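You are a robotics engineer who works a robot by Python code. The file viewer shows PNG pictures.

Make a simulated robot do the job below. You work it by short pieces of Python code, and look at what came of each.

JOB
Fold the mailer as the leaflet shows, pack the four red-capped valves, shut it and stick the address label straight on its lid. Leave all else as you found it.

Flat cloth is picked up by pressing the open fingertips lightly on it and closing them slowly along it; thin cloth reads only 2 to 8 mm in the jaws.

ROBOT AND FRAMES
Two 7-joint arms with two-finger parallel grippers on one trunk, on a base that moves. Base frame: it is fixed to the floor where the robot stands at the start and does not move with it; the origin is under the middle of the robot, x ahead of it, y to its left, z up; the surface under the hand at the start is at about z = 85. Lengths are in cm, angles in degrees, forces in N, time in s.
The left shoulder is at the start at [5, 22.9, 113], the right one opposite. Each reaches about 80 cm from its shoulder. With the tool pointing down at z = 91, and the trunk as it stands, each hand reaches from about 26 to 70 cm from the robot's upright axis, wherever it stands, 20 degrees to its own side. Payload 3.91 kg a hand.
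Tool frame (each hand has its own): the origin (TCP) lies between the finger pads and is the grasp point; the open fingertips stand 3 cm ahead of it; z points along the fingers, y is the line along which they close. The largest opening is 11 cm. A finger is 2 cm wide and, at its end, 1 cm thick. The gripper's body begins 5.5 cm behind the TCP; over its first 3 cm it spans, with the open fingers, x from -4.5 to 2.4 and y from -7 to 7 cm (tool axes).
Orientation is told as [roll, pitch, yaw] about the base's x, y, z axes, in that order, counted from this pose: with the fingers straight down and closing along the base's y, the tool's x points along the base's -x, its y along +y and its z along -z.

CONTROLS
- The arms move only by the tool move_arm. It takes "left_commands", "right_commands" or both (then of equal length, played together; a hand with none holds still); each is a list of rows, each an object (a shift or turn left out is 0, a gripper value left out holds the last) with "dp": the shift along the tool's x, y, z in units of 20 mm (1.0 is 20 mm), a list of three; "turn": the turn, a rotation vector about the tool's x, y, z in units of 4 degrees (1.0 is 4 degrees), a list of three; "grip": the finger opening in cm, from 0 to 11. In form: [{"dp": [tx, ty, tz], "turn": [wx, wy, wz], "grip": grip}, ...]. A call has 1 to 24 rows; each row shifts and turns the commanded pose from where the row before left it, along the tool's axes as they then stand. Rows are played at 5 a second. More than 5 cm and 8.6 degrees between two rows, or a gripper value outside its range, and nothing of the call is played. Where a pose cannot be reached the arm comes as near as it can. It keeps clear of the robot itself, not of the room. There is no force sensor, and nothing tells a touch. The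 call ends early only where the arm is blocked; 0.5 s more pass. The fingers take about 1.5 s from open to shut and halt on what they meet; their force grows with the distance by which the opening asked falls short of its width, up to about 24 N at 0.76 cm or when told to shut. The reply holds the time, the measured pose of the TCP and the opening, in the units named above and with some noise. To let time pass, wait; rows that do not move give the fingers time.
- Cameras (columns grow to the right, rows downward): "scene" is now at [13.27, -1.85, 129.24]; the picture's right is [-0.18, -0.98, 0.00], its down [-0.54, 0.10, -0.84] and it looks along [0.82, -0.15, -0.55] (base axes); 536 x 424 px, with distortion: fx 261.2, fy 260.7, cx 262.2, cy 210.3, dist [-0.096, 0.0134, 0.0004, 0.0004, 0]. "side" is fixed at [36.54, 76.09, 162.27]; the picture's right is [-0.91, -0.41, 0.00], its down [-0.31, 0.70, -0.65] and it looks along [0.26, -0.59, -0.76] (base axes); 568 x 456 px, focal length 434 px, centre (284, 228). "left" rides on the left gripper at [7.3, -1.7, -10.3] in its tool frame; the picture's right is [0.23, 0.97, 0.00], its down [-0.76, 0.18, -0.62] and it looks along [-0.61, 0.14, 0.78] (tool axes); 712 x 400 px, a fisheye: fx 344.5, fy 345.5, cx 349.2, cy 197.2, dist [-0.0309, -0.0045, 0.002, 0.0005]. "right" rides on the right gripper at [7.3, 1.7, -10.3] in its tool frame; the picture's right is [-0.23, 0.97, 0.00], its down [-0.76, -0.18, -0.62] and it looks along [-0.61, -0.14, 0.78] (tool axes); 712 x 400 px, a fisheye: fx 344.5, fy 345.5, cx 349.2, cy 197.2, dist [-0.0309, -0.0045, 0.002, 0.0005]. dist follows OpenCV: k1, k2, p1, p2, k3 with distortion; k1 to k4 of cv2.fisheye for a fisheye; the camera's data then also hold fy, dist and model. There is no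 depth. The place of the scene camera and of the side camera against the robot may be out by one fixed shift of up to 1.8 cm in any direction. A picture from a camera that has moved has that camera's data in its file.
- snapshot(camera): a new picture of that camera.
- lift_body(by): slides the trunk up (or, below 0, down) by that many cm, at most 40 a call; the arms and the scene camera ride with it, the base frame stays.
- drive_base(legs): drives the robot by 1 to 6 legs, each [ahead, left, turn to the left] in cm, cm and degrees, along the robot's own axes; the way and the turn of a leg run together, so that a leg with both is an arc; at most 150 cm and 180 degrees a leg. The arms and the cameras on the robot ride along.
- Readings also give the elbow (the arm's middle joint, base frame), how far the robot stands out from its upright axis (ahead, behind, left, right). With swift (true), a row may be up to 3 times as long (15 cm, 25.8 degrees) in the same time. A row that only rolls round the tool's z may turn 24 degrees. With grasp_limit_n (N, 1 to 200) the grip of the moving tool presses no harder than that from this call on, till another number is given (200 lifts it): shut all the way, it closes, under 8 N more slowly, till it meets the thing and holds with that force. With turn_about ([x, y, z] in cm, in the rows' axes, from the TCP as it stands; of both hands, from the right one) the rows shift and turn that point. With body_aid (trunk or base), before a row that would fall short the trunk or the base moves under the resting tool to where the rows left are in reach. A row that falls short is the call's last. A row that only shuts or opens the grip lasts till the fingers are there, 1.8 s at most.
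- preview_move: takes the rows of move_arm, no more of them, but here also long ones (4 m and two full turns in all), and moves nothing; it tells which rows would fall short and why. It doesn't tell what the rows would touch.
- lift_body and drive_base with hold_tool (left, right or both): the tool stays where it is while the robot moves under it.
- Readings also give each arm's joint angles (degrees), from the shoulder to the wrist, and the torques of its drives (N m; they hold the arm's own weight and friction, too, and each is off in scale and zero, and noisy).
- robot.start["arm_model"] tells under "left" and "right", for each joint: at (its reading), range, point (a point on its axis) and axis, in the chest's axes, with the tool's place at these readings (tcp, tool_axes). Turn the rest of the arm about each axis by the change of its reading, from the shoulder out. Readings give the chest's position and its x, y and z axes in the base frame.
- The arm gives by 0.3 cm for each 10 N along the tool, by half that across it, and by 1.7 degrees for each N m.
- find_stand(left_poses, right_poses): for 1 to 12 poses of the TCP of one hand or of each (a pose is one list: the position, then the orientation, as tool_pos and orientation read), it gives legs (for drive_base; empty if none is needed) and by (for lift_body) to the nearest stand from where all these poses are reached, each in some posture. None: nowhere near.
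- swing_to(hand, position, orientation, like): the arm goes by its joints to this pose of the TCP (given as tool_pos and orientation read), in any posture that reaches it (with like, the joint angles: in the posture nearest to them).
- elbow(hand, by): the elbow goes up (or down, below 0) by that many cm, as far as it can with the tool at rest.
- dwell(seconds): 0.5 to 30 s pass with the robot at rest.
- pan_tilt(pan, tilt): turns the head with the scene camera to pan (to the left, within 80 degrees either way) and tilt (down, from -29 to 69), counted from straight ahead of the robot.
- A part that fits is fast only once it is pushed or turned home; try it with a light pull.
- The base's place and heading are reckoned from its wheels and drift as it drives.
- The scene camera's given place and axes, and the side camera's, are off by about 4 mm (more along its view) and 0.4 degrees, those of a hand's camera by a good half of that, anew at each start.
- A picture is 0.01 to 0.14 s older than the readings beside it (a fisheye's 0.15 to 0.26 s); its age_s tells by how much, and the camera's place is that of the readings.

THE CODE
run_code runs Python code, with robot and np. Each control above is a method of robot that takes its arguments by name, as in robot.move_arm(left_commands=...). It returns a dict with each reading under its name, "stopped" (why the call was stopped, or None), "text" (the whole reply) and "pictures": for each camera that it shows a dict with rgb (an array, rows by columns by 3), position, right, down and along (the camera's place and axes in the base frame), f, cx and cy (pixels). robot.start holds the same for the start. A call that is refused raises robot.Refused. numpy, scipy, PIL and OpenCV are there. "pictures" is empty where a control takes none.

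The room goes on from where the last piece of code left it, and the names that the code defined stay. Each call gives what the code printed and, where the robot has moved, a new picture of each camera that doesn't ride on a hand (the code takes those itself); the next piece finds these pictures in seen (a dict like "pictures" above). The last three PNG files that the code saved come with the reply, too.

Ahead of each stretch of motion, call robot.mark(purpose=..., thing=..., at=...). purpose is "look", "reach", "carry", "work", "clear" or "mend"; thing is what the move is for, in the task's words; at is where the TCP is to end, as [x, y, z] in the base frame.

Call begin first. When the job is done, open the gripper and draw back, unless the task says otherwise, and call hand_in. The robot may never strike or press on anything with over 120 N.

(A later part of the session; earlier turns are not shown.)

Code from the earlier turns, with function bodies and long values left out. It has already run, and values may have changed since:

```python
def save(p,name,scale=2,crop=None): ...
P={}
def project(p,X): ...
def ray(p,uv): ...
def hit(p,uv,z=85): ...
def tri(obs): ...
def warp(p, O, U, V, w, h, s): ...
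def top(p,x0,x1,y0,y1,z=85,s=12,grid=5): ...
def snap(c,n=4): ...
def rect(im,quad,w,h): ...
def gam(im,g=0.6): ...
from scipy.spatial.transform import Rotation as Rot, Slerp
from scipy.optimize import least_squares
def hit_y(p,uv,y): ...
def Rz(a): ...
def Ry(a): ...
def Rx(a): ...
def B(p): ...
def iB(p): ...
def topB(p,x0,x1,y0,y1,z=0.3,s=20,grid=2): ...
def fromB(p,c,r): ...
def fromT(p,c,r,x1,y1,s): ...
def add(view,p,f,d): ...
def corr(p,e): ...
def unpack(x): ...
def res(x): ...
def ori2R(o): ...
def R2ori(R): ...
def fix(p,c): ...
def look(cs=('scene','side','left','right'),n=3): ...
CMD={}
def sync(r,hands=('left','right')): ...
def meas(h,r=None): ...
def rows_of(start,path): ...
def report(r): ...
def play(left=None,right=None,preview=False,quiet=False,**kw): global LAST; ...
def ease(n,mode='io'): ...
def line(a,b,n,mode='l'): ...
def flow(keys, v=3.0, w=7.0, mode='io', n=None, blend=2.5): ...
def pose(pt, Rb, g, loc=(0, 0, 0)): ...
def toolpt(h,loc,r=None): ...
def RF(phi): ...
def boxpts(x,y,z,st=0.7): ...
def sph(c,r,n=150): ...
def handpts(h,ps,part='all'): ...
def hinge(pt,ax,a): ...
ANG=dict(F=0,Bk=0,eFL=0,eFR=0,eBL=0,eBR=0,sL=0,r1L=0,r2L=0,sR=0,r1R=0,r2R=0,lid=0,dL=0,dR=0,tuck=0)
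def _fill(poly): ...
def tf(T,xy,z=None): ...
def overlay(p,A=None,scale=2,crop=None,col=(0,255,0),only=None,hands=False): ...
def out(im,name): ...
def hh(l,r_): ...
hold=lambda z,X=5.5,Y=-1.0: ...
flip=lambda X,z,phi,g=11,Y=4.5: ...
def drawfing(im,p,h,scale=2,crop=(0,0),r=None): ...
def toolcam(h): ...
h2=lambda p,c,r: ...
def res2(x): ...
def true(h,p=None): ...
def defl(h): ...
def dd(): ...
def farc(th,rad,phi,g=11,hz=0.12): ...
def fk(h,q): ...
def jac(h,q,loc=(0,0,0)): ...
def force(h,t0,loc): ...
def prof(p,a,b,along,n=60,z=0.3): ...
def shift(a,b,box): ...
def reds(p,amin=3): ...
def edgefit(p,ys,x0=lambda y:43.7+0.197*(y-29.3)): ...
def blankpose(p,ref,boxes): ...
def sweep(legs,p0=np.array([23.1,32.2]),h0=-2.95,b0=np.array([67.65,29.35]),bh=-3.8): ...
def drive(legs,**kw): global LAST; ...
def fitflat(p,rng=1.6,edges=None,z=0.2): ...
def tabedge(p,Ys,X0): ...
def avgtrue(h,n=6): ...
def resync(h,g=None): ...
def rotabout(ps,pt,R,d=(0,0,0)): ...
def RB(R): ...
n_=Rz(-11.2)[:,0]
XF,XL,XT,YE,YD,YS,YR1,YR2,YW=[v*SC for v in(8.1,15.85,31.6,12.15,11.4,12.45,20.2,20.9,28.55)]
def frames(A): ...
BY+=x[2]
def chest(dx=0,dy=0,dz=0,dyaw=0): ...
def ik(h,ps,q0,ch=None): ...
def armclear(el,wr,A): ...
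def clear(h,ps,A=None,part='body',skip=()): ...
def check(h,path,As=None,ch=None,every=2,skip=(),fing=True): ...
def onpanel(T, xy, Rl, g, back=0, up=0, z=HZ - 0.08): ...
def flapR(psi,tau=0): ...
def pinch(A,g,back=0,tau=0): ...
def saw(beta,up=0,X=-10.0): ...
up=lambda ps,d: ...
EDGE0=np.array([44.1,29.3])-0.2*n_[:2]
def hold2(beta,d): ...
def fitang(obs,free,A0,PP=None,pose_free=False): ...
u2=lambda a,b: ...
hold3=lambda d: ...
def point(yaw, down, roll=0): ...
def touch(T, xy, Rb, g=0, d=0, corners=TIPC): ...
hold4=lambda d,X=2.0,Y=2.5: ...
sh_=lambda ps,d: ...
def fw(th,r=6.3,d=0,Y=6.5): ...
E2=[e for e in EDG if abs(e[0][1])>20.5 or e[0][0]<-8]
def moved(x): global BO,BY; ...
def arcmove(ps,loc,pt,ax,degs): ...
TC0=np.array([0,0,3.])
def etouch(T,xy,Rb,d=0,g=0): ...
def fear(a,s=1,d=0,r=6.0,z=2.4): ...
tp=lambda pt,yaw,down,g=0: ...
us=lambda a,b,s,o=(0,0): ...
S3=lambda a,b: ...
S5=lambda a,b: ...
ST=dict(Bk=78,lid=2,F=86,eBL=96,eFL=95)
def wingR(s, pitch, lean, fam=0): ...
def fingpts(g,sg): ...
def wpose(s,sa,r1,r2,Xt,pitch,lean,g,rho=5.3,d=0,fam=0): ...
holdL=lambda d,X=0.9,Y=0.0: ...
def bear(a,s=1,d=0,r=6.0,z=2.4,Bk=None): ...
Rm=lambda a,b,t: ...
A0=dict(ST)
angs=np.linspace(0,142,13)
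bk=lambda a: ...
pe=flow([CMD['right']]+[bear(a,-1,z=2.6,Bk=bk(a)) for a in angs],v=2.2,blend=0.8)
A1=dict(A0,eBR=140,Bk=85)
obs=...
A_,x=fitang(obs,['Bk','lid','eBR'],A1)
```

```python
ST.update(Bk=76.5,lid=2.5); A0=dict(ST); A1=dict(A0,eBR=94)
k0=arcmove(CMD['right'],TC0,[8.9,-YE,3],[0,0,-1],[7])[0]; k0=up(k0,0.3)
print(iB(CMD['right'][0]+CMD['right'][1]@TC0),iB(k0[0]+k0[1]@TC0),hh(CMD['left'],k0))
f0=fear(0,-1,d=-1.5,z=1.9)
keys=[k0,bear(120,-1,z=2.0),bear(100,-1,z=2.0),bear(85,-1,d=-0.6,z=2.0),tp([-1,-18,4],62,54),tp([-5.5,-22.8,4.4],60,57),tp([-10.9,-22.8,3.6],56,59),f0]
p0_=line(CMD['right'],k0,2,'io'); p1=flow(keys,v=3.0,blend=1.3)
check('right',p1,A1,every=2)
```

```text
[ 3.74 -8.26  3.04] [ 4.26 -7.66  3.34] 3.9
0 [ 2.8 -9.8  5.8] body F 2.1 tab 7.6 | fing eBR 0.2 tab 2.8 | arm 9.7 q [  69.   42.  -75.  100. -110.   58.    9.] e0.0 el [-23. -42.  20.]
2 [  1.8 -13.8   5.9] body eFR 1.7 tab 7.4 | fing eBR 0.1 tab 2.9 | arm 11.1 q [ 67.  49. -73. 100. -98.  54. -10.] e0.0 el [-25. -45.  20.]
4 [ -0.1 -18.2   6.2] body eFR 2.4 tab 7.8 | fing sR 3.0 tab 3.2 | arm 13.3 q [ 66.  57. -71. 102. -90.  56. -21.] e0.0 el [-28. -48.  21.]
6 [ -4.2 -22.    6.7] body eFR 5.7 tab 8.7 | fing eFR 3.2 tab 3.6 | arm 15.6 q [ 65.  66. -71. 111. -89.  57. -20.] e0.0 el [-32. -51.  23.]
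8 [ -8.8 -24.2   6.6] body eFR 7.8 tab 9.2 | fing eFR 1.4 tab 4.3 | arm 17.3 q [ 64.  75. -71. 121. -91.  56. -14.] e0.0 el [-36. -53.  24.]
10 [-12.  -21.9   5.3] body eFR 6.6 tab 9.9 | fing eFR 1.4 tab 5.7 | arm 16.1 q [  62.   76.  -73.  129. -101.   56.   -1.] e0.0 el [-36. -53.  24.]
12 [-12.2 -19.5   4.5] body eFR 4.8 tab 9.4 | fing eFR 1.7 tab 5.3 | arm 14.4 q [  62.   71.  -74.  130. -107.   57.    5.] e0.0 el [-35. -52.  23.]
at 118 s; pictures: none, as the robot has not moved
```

```python
robot.mark(purpose='work',thing='right back ear of the mailer',at=[float(v) for v in k0[0]])
play(right=p0_,quiet=True)
robot.mark(purpose='reach',thing='right front ear of the mailer',at=[float(v) for v in f0[0]])
play(right=p1)
angs=np.linspace(0,146,13)
pe=flow([CMD['right']]+[fear(a,-1,z=1.8) for a in angs],v=2.3,blend=0.8)
check('right',pe[::3]+pe[-1:],A1,every=1,skip=('eFR',))
robot.mark(purpose='work',thing='right front ear of the mailer',at=[float(v) for v in pe[-1][0]])
play(right=pe)
look()
A2=dict(A1,eFR=141)
out(overlay(P['right'],A2,1.5),'a.png'); out(overlay(P['side'],A2,3,(110,160,410,456)),'b.png'); out(overlay(P['left'],A2,1.5),'c.png')
```

```text
t 121.8 stopped None chest z 112.97
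  left box [1.02 0.52 3.24] err [-0.04  0.17  1.2 ] rot err [-0.2  -0.4   0.07] gap 0.0 q [  76.   20.  -82.   76.  -88.   69. -130.] elb [-19.  31.  21.]
  right box [-12.41 -19.53   4.61] err [-0.17 -0.02  0.16] rot err [-0.    0.   -0.03] gap 0.01 q [  62.   72.  -75.  130. -107.   57.    6.] elb [-34. -52.  23.]
0 [-11.6 -19.5   4.5] body r2R 7.4 tab 9.0 | fing sR 2.3 tab 4.8 | arm 14.1 q [  63.   70.  -75.  129. -106.   57.    5.] e0.0 el [-34. -52.  23.]
1 [ -6.5 -19.2   4.8] body F 6.5 tab 7.3 | fing sR 1.5 tab 1.7 | arm 12.7 q [ 66.  63. -74. 115. -96.  60. -13.] e0.0 el [-31. -50.  22.]
2 [ -2.8 -15.1   5.1] body F 3.6 tab 7.6 | fing sR 1.8 tab 2.0 | arm 11.7 q [ 69.  52. -74. 103. -90.  65. -27.] e0.0 el [-26. -46.  21.]
3 [ -3.5 -10.1   5. ] body F 1.7 tab 7.5 | fing base 1.7 tab 1.9 | arm 10.3 q [ 70.  44. -75. 100. -89.  67. -32.] e0.0 el [-23. -43.  20.]
4 [-3.9 -9.6  5. ] body F 1.4 tab 7.5 | fing base 1.7 tab 1.9 | arm 10.1 q [ 70.  43. -75. 100. -89.  67. -31.] e0.0 el [-23. -43.  20.]
t 124.4 stopped None chest z 113.08
  left box [1.01 0.52 3.24] err [-0.05  0.17  1.2 ] rot err [-0.11 -0.5   0.07] gap 0.0 q [  76.   20.  -82.   76.  -88.   69. -130.] elb [-19.  31.  21.]
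  right box [ -3.7  -10.1    5.24] err [ 0.21 -0.48  0.29] rot err [-0.44 -0.4  -0.27] gap 0.01 q [ 69.  44. -74. 101. -90.  68. -31.] elb [-23. -43.  20.]
at 124 s; pictures: scene, side, a.png, b.png, c.png
```

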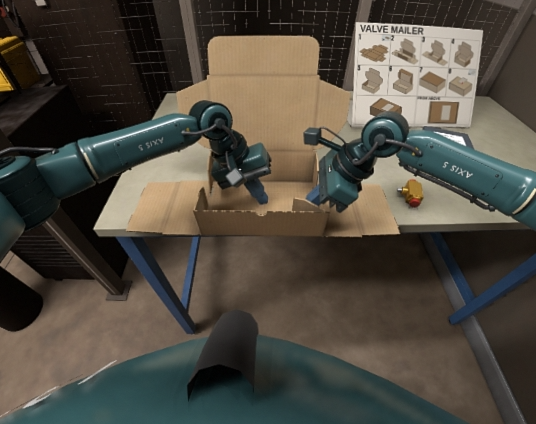

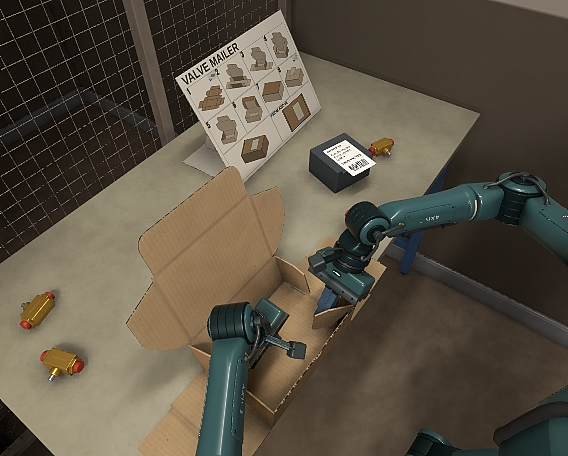

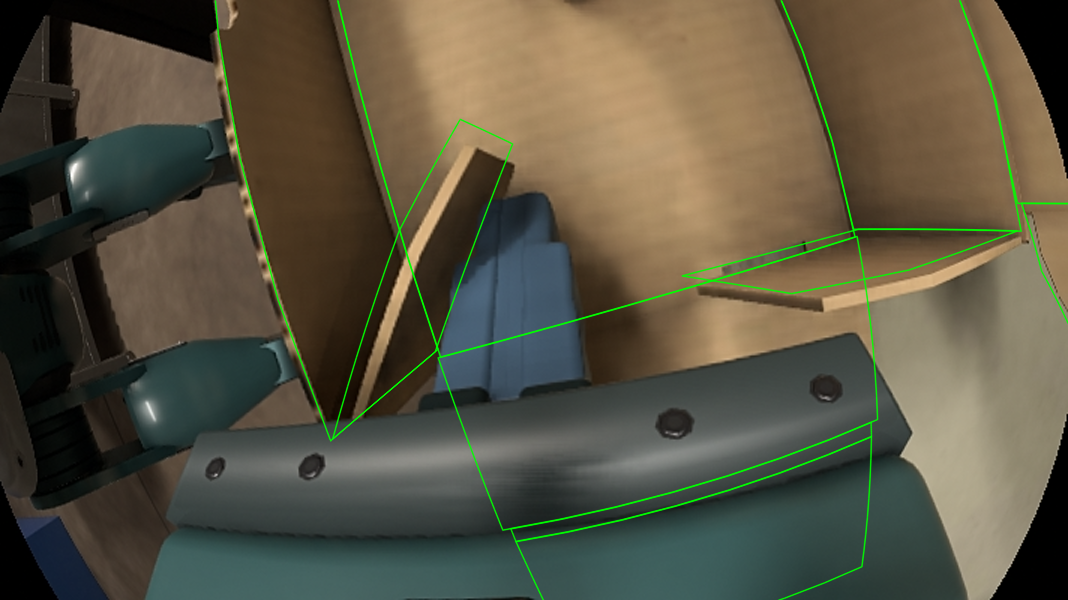

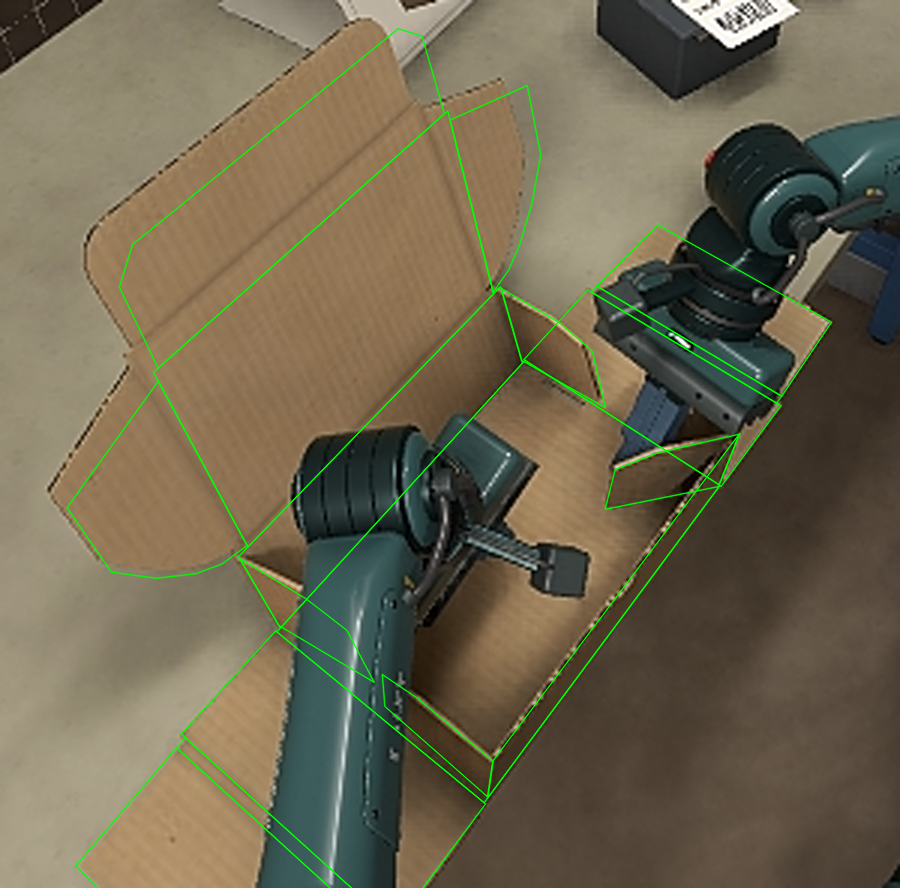

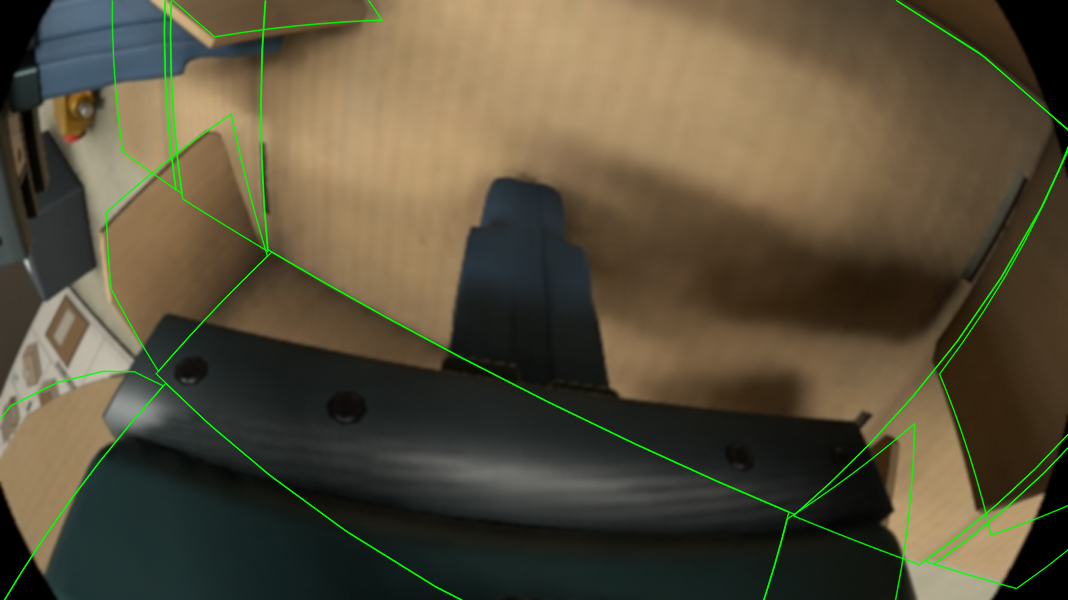

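```python
obs=[('right','eBR',(14.255,-20.119),us(822,298,1.5)),('right','eBR',(15.47,-17.49),us(930,276,1.5)),('right','eBR',(8.49,-20.119),us(697,285,1.5)),('left','eBR',(8.49,-20.119),us(218,131,1.5)),('left','eBR',(14.255,-20.119),us(104,229,1.5)),
('side','dL',(28.91,18.5),S3(49,489)),('side','dR',(28.91,-18.5),S3(501,79)),('side','lid',(31.95,11.52),S3(130,352)),
('right','eFR',(-14.255,-20.119),us(467,146,1.5)),('side','eFR',(-14.255,-20.119),S3(615,469))]
A_,x=fitang(obs,['Bk','lid','eBR','eFR'],A2)
def edgeX(Y):
    a=(B([0,Y,0])[:2]-EDGE0)@n_[:2]; b=(B([1,Y,0])[:2]-EDGE0)@n_[:2]; return -a/(b-a)
print([(Y,round(edgeX(Y),2)) for Y in (-35,-26,0,26,35)])
out(topB(P['side'],-12,12,-34,-10,0.1,30),'a.png')
```

```text
{'Bk': 72.7, 'lid': 0.2, 'eBR': 92.4, 'eFR': 139.6} res [ -0.5   1.1   1.2  -3.6  -3.9  -1.2  -0.7  -7.1  -4.3   0.   -1.3   0.8   1.1  -0.3  -1.1   1.4   0.2 -16.2  -0.3  -0.9]
[(-35, np.float64(-4.8)), (-26, np.float64(-5.16)), (0, np.float64(-6.19)), (26, np.float64(-7.23)), (35, np.float64(-7.58))]
at 124 s; pictures: a.png
```

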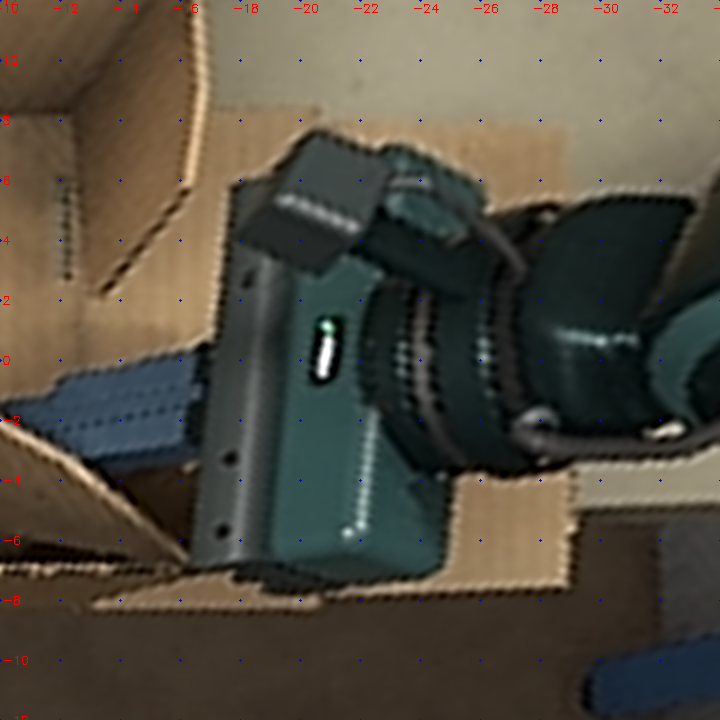

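```python
ST.update(Bk=73,lid=0.2,eBR=92,eFR=93); A0=dict(ST)
WK=np.array([(0,0,0,-6.8,50,0,7,5.0),(15,5,4,-6.6,50,0,7,4.4),(30,10,9,-6.3,51,2,7,4.0),(45,16,14,-5.8,55,6,7,4.1),(57,16,14,-4.4,63,10,7,4.7),(72,17,15,-2.4,75,11,7,5.2),(90,18,16,-1,86,11,7,5.3),(90.5,34,28,-1,90,11,7,5.3),(90.5,50,40,-1,90,11,7,5.3)],float)
def wkeys(s,u0,u1,n):
    us_=np.linspace(u0,u1,n); K=np.array([np.interp(us_,np.arange(len(WK)),WK[:,j]) for j in range(WK.shape[1])]).T
    n_='L' if s>0 else 'R'
    return [wpose(s,*k) for k in K],[{**A0,'s'+n_:k[0],'r1'+n_:k[1],'r2'+n_:k[2]} for k in K]
w0=wpose(-1,*WK[0],d=-0.9)
back=lambda ps,d:(ps[0]-ps[1][:,2]*d,ps[1],ps[2])
Rw=wingR(-1,50,0); Re=point(75,60)
keys=[CMD['right'],fear(120,-1,z=2.0),fear(100,-1,z=2.3),fear(86,-1,z=2.8,d=-.6),pose([-4,-19,4.5],Rm(Re,Rw,.25),1.5,TC0),pose([-8,-26,4.5],Rm(Re,Rw,.7),5.5,TC0),back(w0,5.5),back(w0,2.5),w0]
p1=flow(keys,v=2.8,w=7.8,blend=1.2)
print(len(p1)); check('right',p1,A0,every=2)
ks,As=wkeys(-1,0,8,17); check('right',ks,As,every=1)
print([hh(CMD['left'],k) for k in ks[-6:]])
print([clear('left',true('left'),A,'all',skip=('base','eBL','eFL','F','Bk','lid')) for A in As[-5:]])
```

```text
25
0 [ -3.6 -10.2   5. ] body F 1.7 tab 7.5 | fing eFR 0.1 tab 1.9 | arm 11.4 q [ 69.  44. -74. 101. -90.  68. -31.] e0.0 el [-23. -43.  20.]
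2 [ -2.7 -12.5   5.3] body F 2.8 tab 7.8 | fing eFR 0.1 tab 2.2 | arm 12.8 q [ 68.  47. -73. 100. -90.  67. -30.] e0.0 el [-24. -45.  20.]
4 [ -3.1 -16.2   6.1] body F 5.0 tab 8.7 | fing eFR 1.6 tab 3.0 | arm 15.5 q [ 68.  53. -72. 104. -90.  67. -27.] e0.0 el [-26. -47.  21.]
6 [ -3.8 -18.1   6.8] body F 6.8 tab 9.9 | fing sR 3.2 tab 3.4 | arm 16.6 q [ 71.  55. -73. 107. -93.  72. -38.] e0.0 el [-27. -48.  22.]
8 [ -4.6 -20.    7.3] body F 8.7 tab 11.0 | fing r1R 3.6 tab 3.8 | arm 17.4 q [ 73.  57. -74. 110. -97.  75. -48.] e0.0 el [-27. -48.  23.]
10 [ -6.  -21.7   7.3] body eFR 9.1 tab 11.7 | fing r2R 3.5 tab 4.1 | arm 17.6 q [  74.   60.  -76.  116. -102.   77.  -58.] e0.0 el [-28. -49.  24.]
12 [ -7.3 -23.5   7.3] body eFR 9.1 tab 12.5 | fing r2R 3.5 tab 4.5 | arm 17.9 q [  75.   63.  -78.  122. -109.   78.  -67.] e0.0 el [-30. -50.  24.]
14 [ -8.6 -25.2   7.2] body F 8.8 tab 13.4 | fing r2R 3.8 tab 5.2 | arm 18.6 q [  75.   68.  -80.  128. -116.   77.  -77.] e0.0 el [-32. -52.  25.]
16 [ -9.9 -26.9   6.3] body F 9.6 tab 13.4 | fing r2R 3.6 tab 4.9 | arm 19.1 q [  73.   73.  -83.  134. -126.   74.  -87.] e0.0 el [-34. -53.  25.]
18 [-11.2 -28.7   4.6] body sR 10.9 tab 12.7 | fing r2R 2.7 tab 4.3 | arm 19.9 q [  69.   79.  -88.  138. -139.   68.  -96.] e0.0 el [-37. -54.  25.]
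20 [-11.9 -30.1   2.7] body r2R 10.1 tab 11.9 | fing r2R 1.9 tab 4.3 | arm 19.5 q [  65.   83.  -92.  139. -152.   60. -103.] e0.0 el [-40. -54.  26.]
22 [ -9.8 -30.1   0.1] body r2R 7.0 tab 8.7 | fing r2R 0.9 tab 2.1 | arm 16.3 q [  63.   79.  -93.  133. -156.   58. -102.] e0.0 el [-38. -54.  24.]
24 [ -8.7 -30.1  -1.2] body r2R 5.3 tab 7.0 | fing r2R 0.9 tab 1.1 | arm 14.6 q [  63.   76.  -94.  130. -157.   56. -102.] e0.0 el [-37. -53.  24.]
0 [ -8.7 -30.1  -0.3] body r2R 6.0 tab 7.7 | fing r2R 0.3 tab 1.1 | arm 15.3 q [  67.   77.  -97.  131. -155.   57. -102.] e0.0 el [-37. -54.  24.]
1 [ -8.6 -30.3   1.6] body r2R 5.2 tab 9.0 | fing r2R 0.4 tab 1.0 | arm 14.6 q [  70.   78.  -96.  132. -151.   58. -104.] e0.0 el [-37. -54.  25.]
2 [ -8.5 -30.2   3.6] body r2R 4.7 tab 10.5 | fing r2R 0.5 tab 2.0 | arm 14.1 q [  72.   79.  -94.  134. -147.   60. -107.] e0.0 el [-38. -54.  26.]
3 [ -8.4 -29.8   5.7] body r2R 4.2 tab 12.1 | fing r2R 0.3 tab 3.6 | arm 13.8 q [  75.   80.  -92.  135. -141.   61. -109.] e0.0 el [-38. -54.  26.]
4 [ -8.2 -28.9   7.8] body r2R 4.0 tab 13.6 | fing r2R 0.3 tab 5.2 | arm 13.8 q [  78.   79.  -90.  135. -136.   64. -110.] e0.0 el [-37. -54.  26.]
5 [ -7.9 -27.8   9.9] body r2R 4.1 tab 15.0 | fing r2R 0.4 tab 6.9 | arm 14.1 q [  81.   77.  -88.  135. -128.   67. -112.] e0.0 el [-36. -54.  27.]
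6 [ -7.5 -25.6  11.9] body r2R 4.4 tab 16.4 | fing r2R 0.3 tab 8.6 | arm 14.4 q [  84.   73.  -85.  134. -122.   70. -111.] e0.0 el [-34. -53.  27.]
7 [ -6.6 -24.1  13.1] body r2R 4.4 tab 17.1 | fing r2R 0.2 tab 9.4 | arm 14.4 q [  86.   69.  -84.  130. -114.   73. -113.] e0.0 el [-32. -52.  27.]
8 [ -5.8 -22.8  14. ] body r2R 4.6 tab 17.6 | fing r2R 0.3 tab 10.2 | arm 14.6 q [  88.   66.  -82.  125. -107.   74. -114.] e0.0 el [-30. -51.  28.]
9 [ -4.5 -20.8  15. ] body r2R 4.8 tab 18.5 | fing r2R 0.3 tab 11.1 | arm 15.0 q [  90.   59.  -82.  118. -100.   78. -117.] e0.0 el [-27. -49.  28.]
10 [ -3.2 -19.   15.7] body r2R 5.6 tab 19.2 | fing r2R 0.3 tab 11.7 | arm 15.8 q [  91.   53.  -81.  110.  -93.   82. -119.] e0.0 el [-25. -47.  29.]
11 [ -2.2 -16.7  15.9] body r2R 6.4 tab 19.7 | fing r2R 0.3 tab 11.9 | arm 16.6 q [  92.   46.  -81.  103.  -89.   85. -121.] e0.0 el [-22. -44.  29.]
12 [ -1.2 -14.4  15.6] body r2R 7.0 tab 19.7 | fing r2R 0.3 tab 11.7 | arm 17.1 q [  92.   40.  -82.   95.  -85.   88. -123.] e0.0 el [-20. -42.  29.]
13 [ -1.1 -13.1  14.7] body r2R 7.6 tab 18.9 | fing r2R 0.2 tab 10.9 | arm 15.8 q [  91.   37.  -82.   93.  -84.   88. -123.] e0.0 el [-20. -41.  29.]
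14 [ -1.  -12.1  13.6] body r2R 8.1 tab 17.8 | fing r2R 0.2 tab 9.7 | arm 14.4 q [  90.   35.  -83.   90.  -84.   88. -123.] e0.0 el [-19. -40.  28.]
15 [ -1.  -11.4  12.2] body r2R 8.6 tab 16.4 | fing r2R 0.2 tab 8.4 | arm 13.9 q [  89.   34.  -83.   90.  -85.   87. -122.] e0.0 el [-19. -39.  28.]
16 [ -1.  -11.2  10.9] body eBR 7.7 tab 15.2 | fing r2R 0.2 tab 7.1 | arm 13.3 q [  88.   34.  -84.   90.  -86.   85. -122.] e0.0 el [-19. -39.  27.]
[np.float64(9.9), np.float64(7.7), np.float64(6.2), np.float64(4.7), np.float64(3.7), np.float64(3.5)]
['dL 5.4 tab -0.2', 'r2R 4.7 tab -0.2', 'r2R 2.9 tab -0.2', 'r2R 1.7 tab -0.2', 'r2R 2.5 tab -0.2']
at 124 s; pictures: none, as the robot has not moved
```

```python
r=play(right=p1,preview=True)
if 'every row is in reach' in r['text']:
    robot.mark(purpose='reach',thing='right side wall of the mailer',at=[float(v) for v in w0[0]])
    play(right=p1)
    look()
    out(overlay(P['right'],A0,1.5),'a.png'); out(overlay(P['side'],A0,3,(130,160,430,456)),'b.png'); out(overlay(P['left'],A0,1.5),'c.png')
```

```text
every row is in reach
t 130.4 stopped None chest z 113.43
  left box [1.01 0.53 3.24] err [-0.05  0.18  1.2 ] rot err [-0.31 -0.6   0.17] gap 0.0 q [  76.   20.  -83.   75.  -88.   69. -131.] elb [-19.  32.  22.]
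  right box [ -8.87 -30.06  -0.99] err [-0.14  0.07  0.17] rot err [-0.23 -0.1  -0.32] gap 6.96 q [  60.   77.  -92.  129. -158.   56. -102.] elb [-37. -53.  24.]
at 130 s; pictures: scene, side, a.png, b.png, c.png
```

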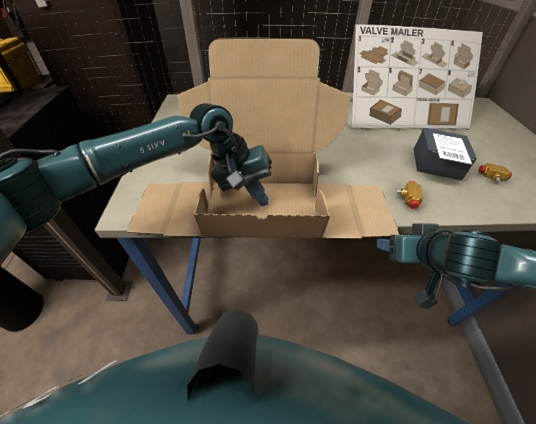

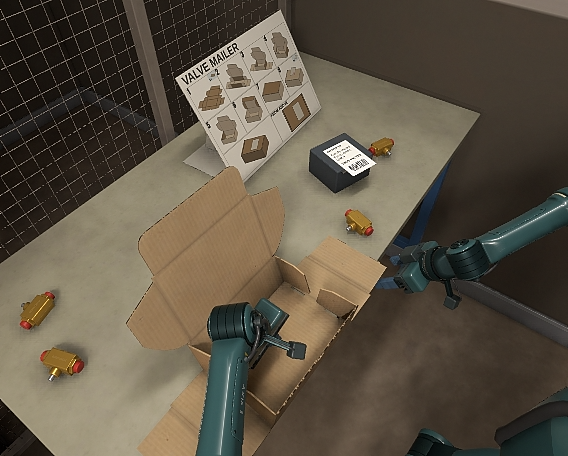

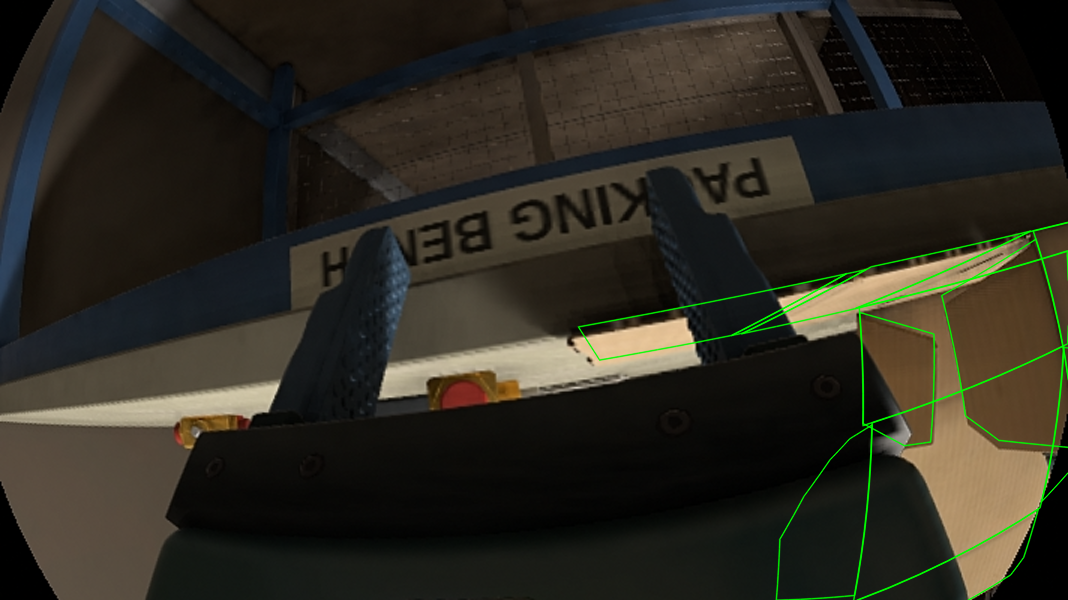

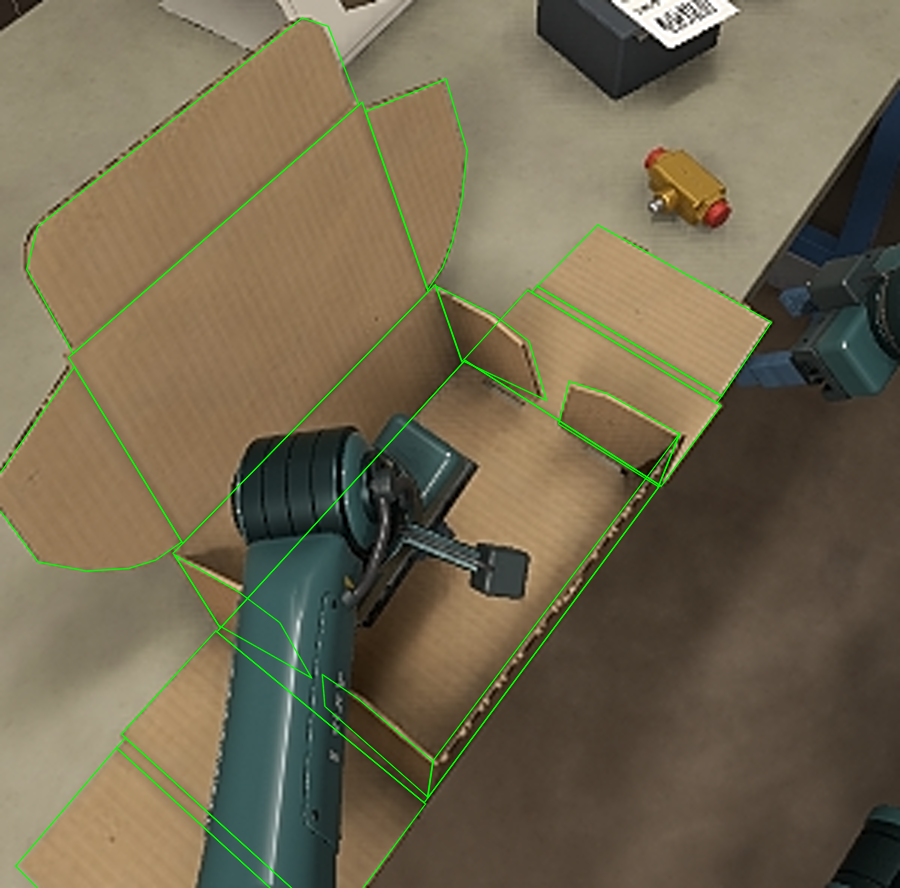

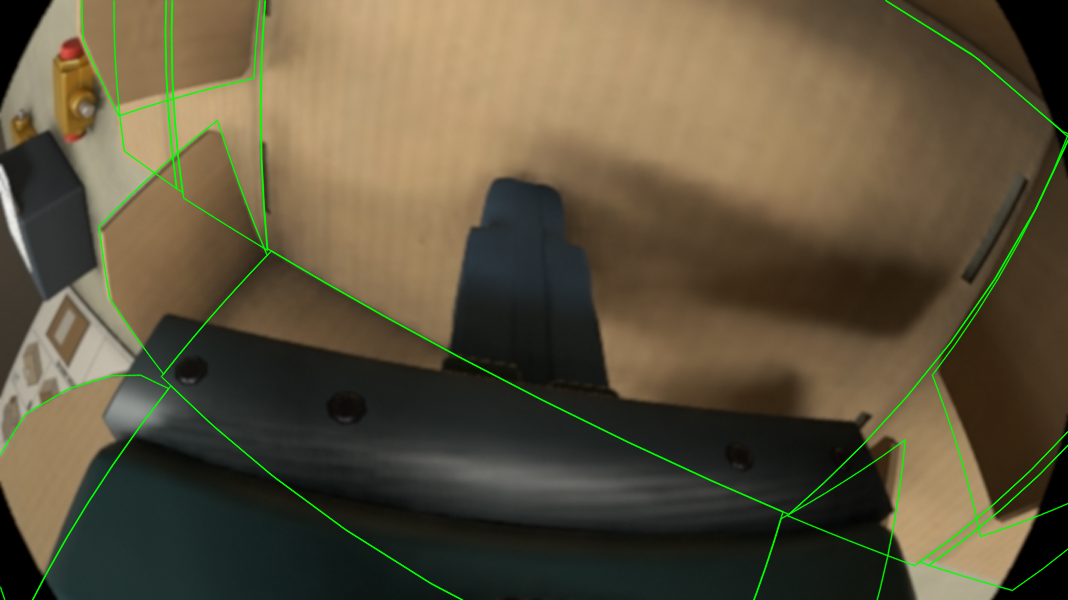

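```python
ks,As=wkeys(-1,0,4,13)
p2=flow([CMD['right']]+ks,v=1.8,w=6,blend=0.6)
print(len(p2))
robot.mark(purpose='work',thing='right side wall of the mailer',at=[float(v) for v in p2[-1][0]])
play(right=p2)
look(); A1=As[-1]
out(overlay(P['right'],A1,1.5),'a.png'); out(overlay(P['side'],A1,3,(130,160,430,456)),'b.png'); out(overlay(P['scene'],A1,3,(150,80,450,280)),'c.png')
```

```text
14
t 133.6 stopped None chest z 113.31
  left box [1.26 0.42 3.17] err [0.2  0.07 1.13] rot err [-0.71 -1.09  0.47] gap 0.0 q [  76.   20.  -82.   75.  -88.   68. -131.] elb [-19.  31.  21.]
  right box [ -6.17 -22.9   14.14] err [-0.41 -0.11  0.12] rot err [-0.25  0.18  0.4 ] gap 6.9 q [  84.   66.  -78.  126. -108.   76. -116.] elb [-31. -51.  27.]
at 134 s; pictures: scene, side, a.png, b.png, c.png
```

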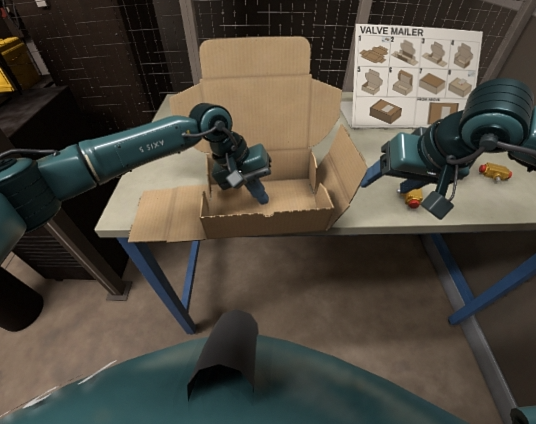

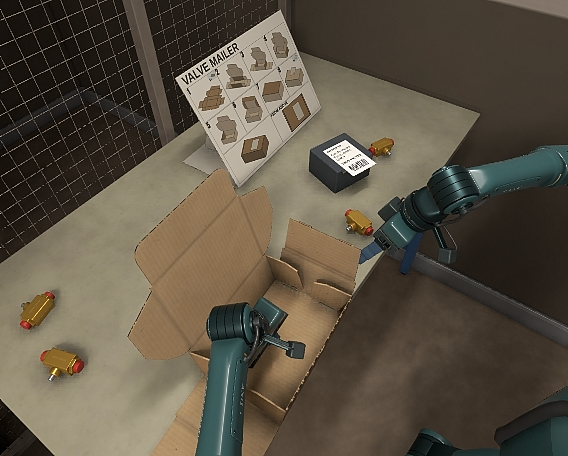

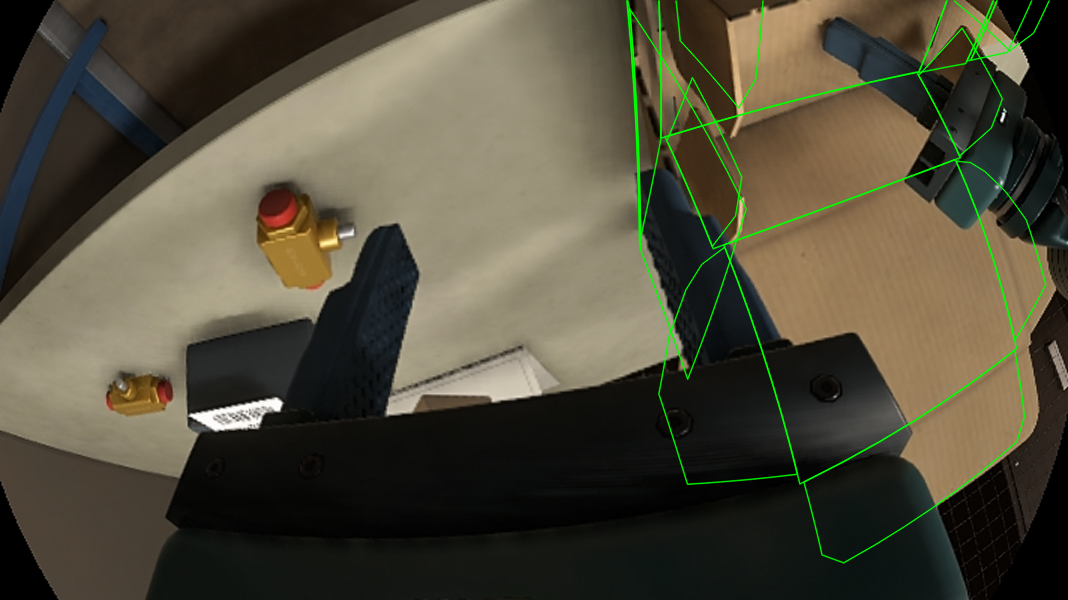

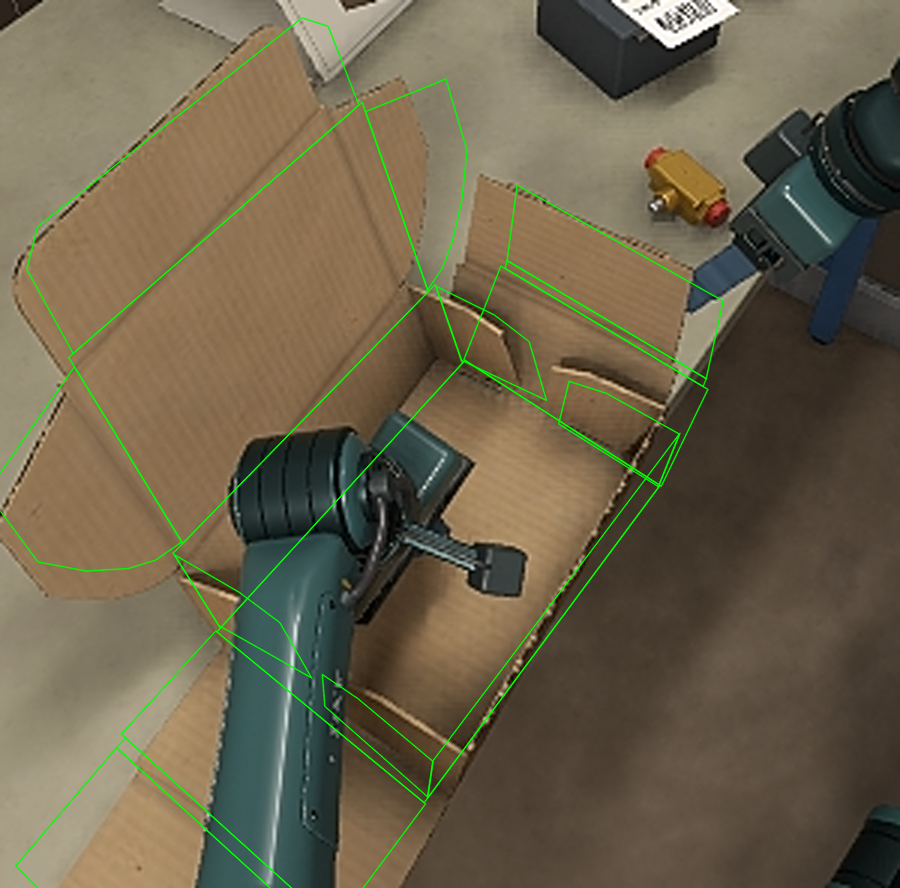

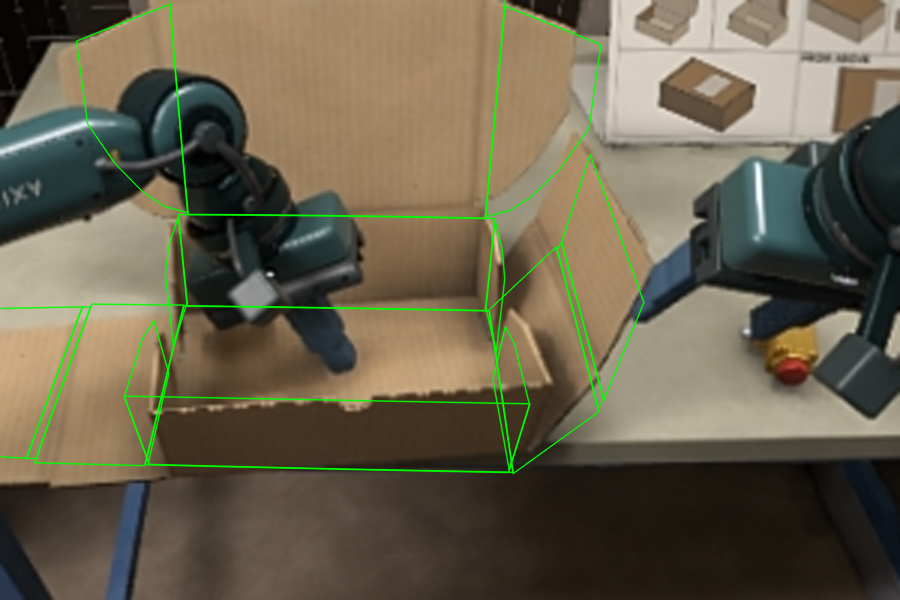

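```python
S3b=lambda a,b:us(a,b,3,(130,160)); C3=lambda a,b:us(a,b,3,(150,80))
obs=[('side','r2R',(7.63,-28.86),S3b(481,176)),('side','r2R',(-7.63,-28.86),S3b(692,272)),('side','base',(8.19,-12.28),S3b(434,357)),('side','F',(-15.97,12.28),S3b(468,752)),('side','dR',(28.91,-18.5),S3b(402,79)),
('scene','F',(-15.97,-12.28),C3(548,382)),('scene','F',(-15.97,12.28),C3(158,412)),('scene','sL',(-8.29,20.42),C3(50,486)),('scene','r2R',(7.63,-28.86),C3(574,133)),('side','sR',(8.29,-20.42),S3b(458,264)),('side','F',(-15.97,-12.28),S3b(664,408))]
A_,x=fitang(obs,['sR','r1R','r2R','F','Bk'],A1,pose_free=True)
moved(x); A1=A_
print([iB(CMD['right'][0]+CMD['right'][1]@np.array([0,4,3.])),iB(CMD['right'][0]+CMD['right'][1]@np.array([0,-4,3.]))]); dd()
out(overlay(P['right'],A1,1.5),'a.png'); out(overlay(P['side'],A1,3,(130,160,430,456)),'b.png'); out(overlay(P['left'],A1,1.5),'c.png')
```

```text
{'sR': 67.0, 'r1R': -49.5, 'r2R': 65.3, 'F': 84.3, 'Bk': 73.5, 'dx': 0.4, 'dy': -0.3, 'dyaw': 6.9} res [-0.8 -0.4  0.9 -0.9  0.6 -0.   0.1 -0.2  0.1 -1.1 -0.5  0.2 -4.7 -0.2 -1.1  0.2 -1.1  0.3 -0.1 -0.4  0.7 -1.4]
box [52.98 41.45 85.  ] -6.557528805429365 inside 6.553565935050864
[array([ -6.92, -17.35,  12.09]), array([ -7.87, -25.18,  10.7 ])]
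left defl [ 0.17 -0.01  1.02] [-0.91 -0.95  0.51] tq [3.37, -0.45, -2.25, 1.39, 0.37, 1.73, -0.15]
right defl [-0.3  -0.08  0.08] [-0.13  0.03  0.48] tq [10.43, -0.61, 6.6, -1.5, -1.16, -0.88, 0.2]
at 134 s; pictures: a.png, b.png, c.png
```

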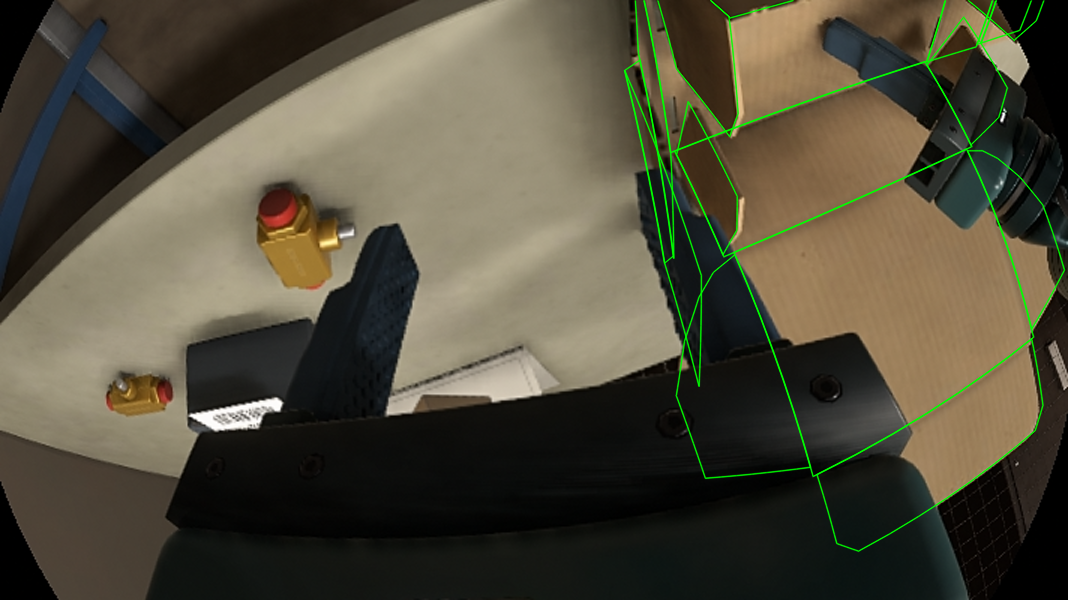

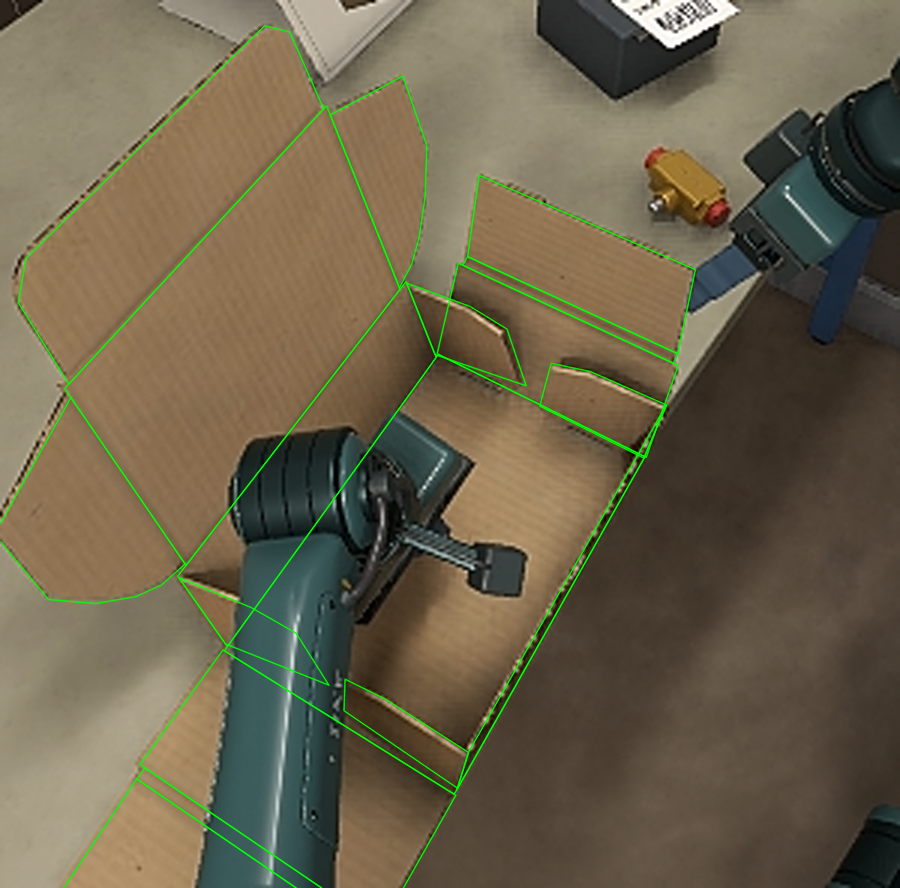

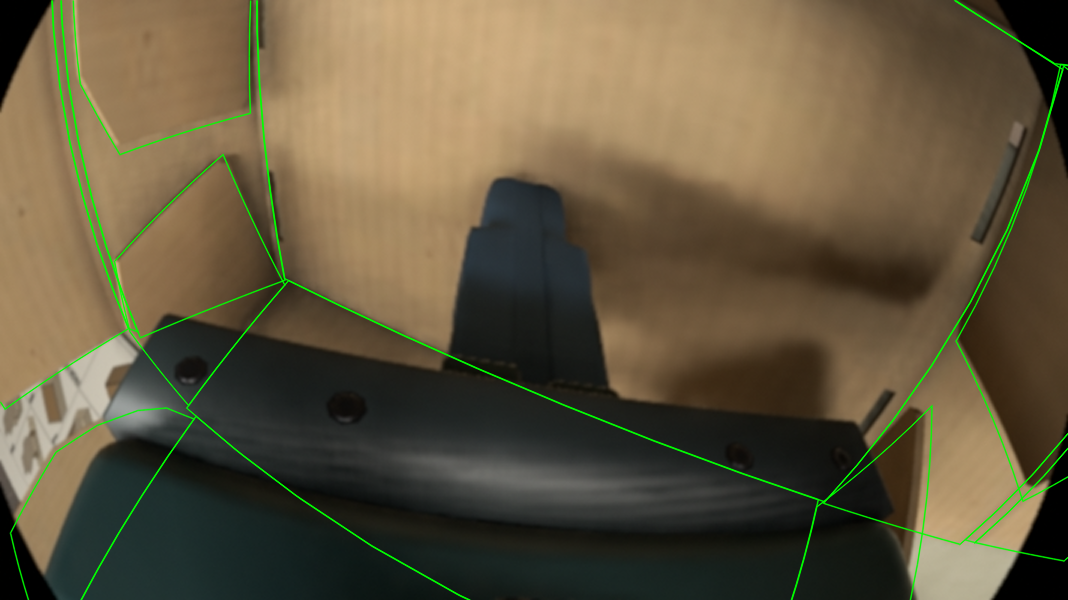

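```python
def fitw(obs,side,A0,pose_free=False,extra=()):
    # side crease and the two roll creases (tied loosely)
    ks=['s'+side,'r1'+side,'r2'+side]+list(extra)
    def f(x):
        A={**A0,**dict(zip(ks,x))}; T=frames(A); o=[]
        for c,k,xy,uv in obs:
            Q=tf(T[k],[xy])[0]
            if pose_free: Q=Rz(x[-1])@Q+[x[-3],x[-2],0]
            o+=list(project(P[c],B(Q))-np.array(uv))
        return np.array(o+[(x[1]-x[2])/4])
    s_=least_squares(f,[{**ANG,**A0}[k] for k in ks]+([0,0,0] if pose_free else []),loss='soft_l1')
    print({k:round(float(v),1) for k,v in zip(ks+['dx','dy','dyaw'],s_.x)},'res',s_.fun.round(1)); return {**A0,**dict(zip(ks,map(float,s_.x)))},s_.x
ST.update(Bk=73.5,F=84.5); A0=dict(ST)
A1,x=fitw(obs,'R',dict(A0,sR=60,r1R=10,r2R=10))
T=frames(A1)['r2R']; tr=true('right')
for loc in ([0,4,3],[1,4.5,3],[-1,4.5,3],[-1,5.1,.5],[1,5.1,.5]):
    q=iB(tr[0]+tr[1]@np.array(loc,float)); print(loc,q.round(2),((q-T[:3,3])@T[:3,:3]).round(2))
print(np.degrees(Rot.from_matrix(Rz(-BY)@tr[1]@wingR(-1,63,10).T).as_rotvec()))
save(P['right'],'a.png',4,(380,0,600,260))
```

```text
{'sR': 64.4, 'r1R': 9.1, 'r2R': 9.2} res [-1.2 -1.   0.8 -1.4  0.6 -0.  -0.1 -0.3  0.2 -1.1 -0.5  0.  -4.7 -0.4 -1.1  0.2 -1.5 -1.1  0.7 -1.   0.6 -1.5 -0. ]
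[0, 4, 3] [ -7.25 -17.42  12.15] [ -7.25 -25.46  -0.52]
[1, 4.5, 3] [ -8.07 -16.75  11.79] [ -8.07 -25.02   0.1 ]
[-1, 4.5, 3] [ -6.32 -17.11  12.68] [ -6.32 -25.95  -0.14]
[-1, 5.1, 0.5] [ -7.42 -16.77  14.98] [ -7.42 -28.18   0.48]
[1, 5.1, 0.5] [ -9.18 -16.42  14.09] [ -9.18 -27.25   0.72]
[-0.14  0.02 -6.44]
at 134 s; pictures: a.png
```

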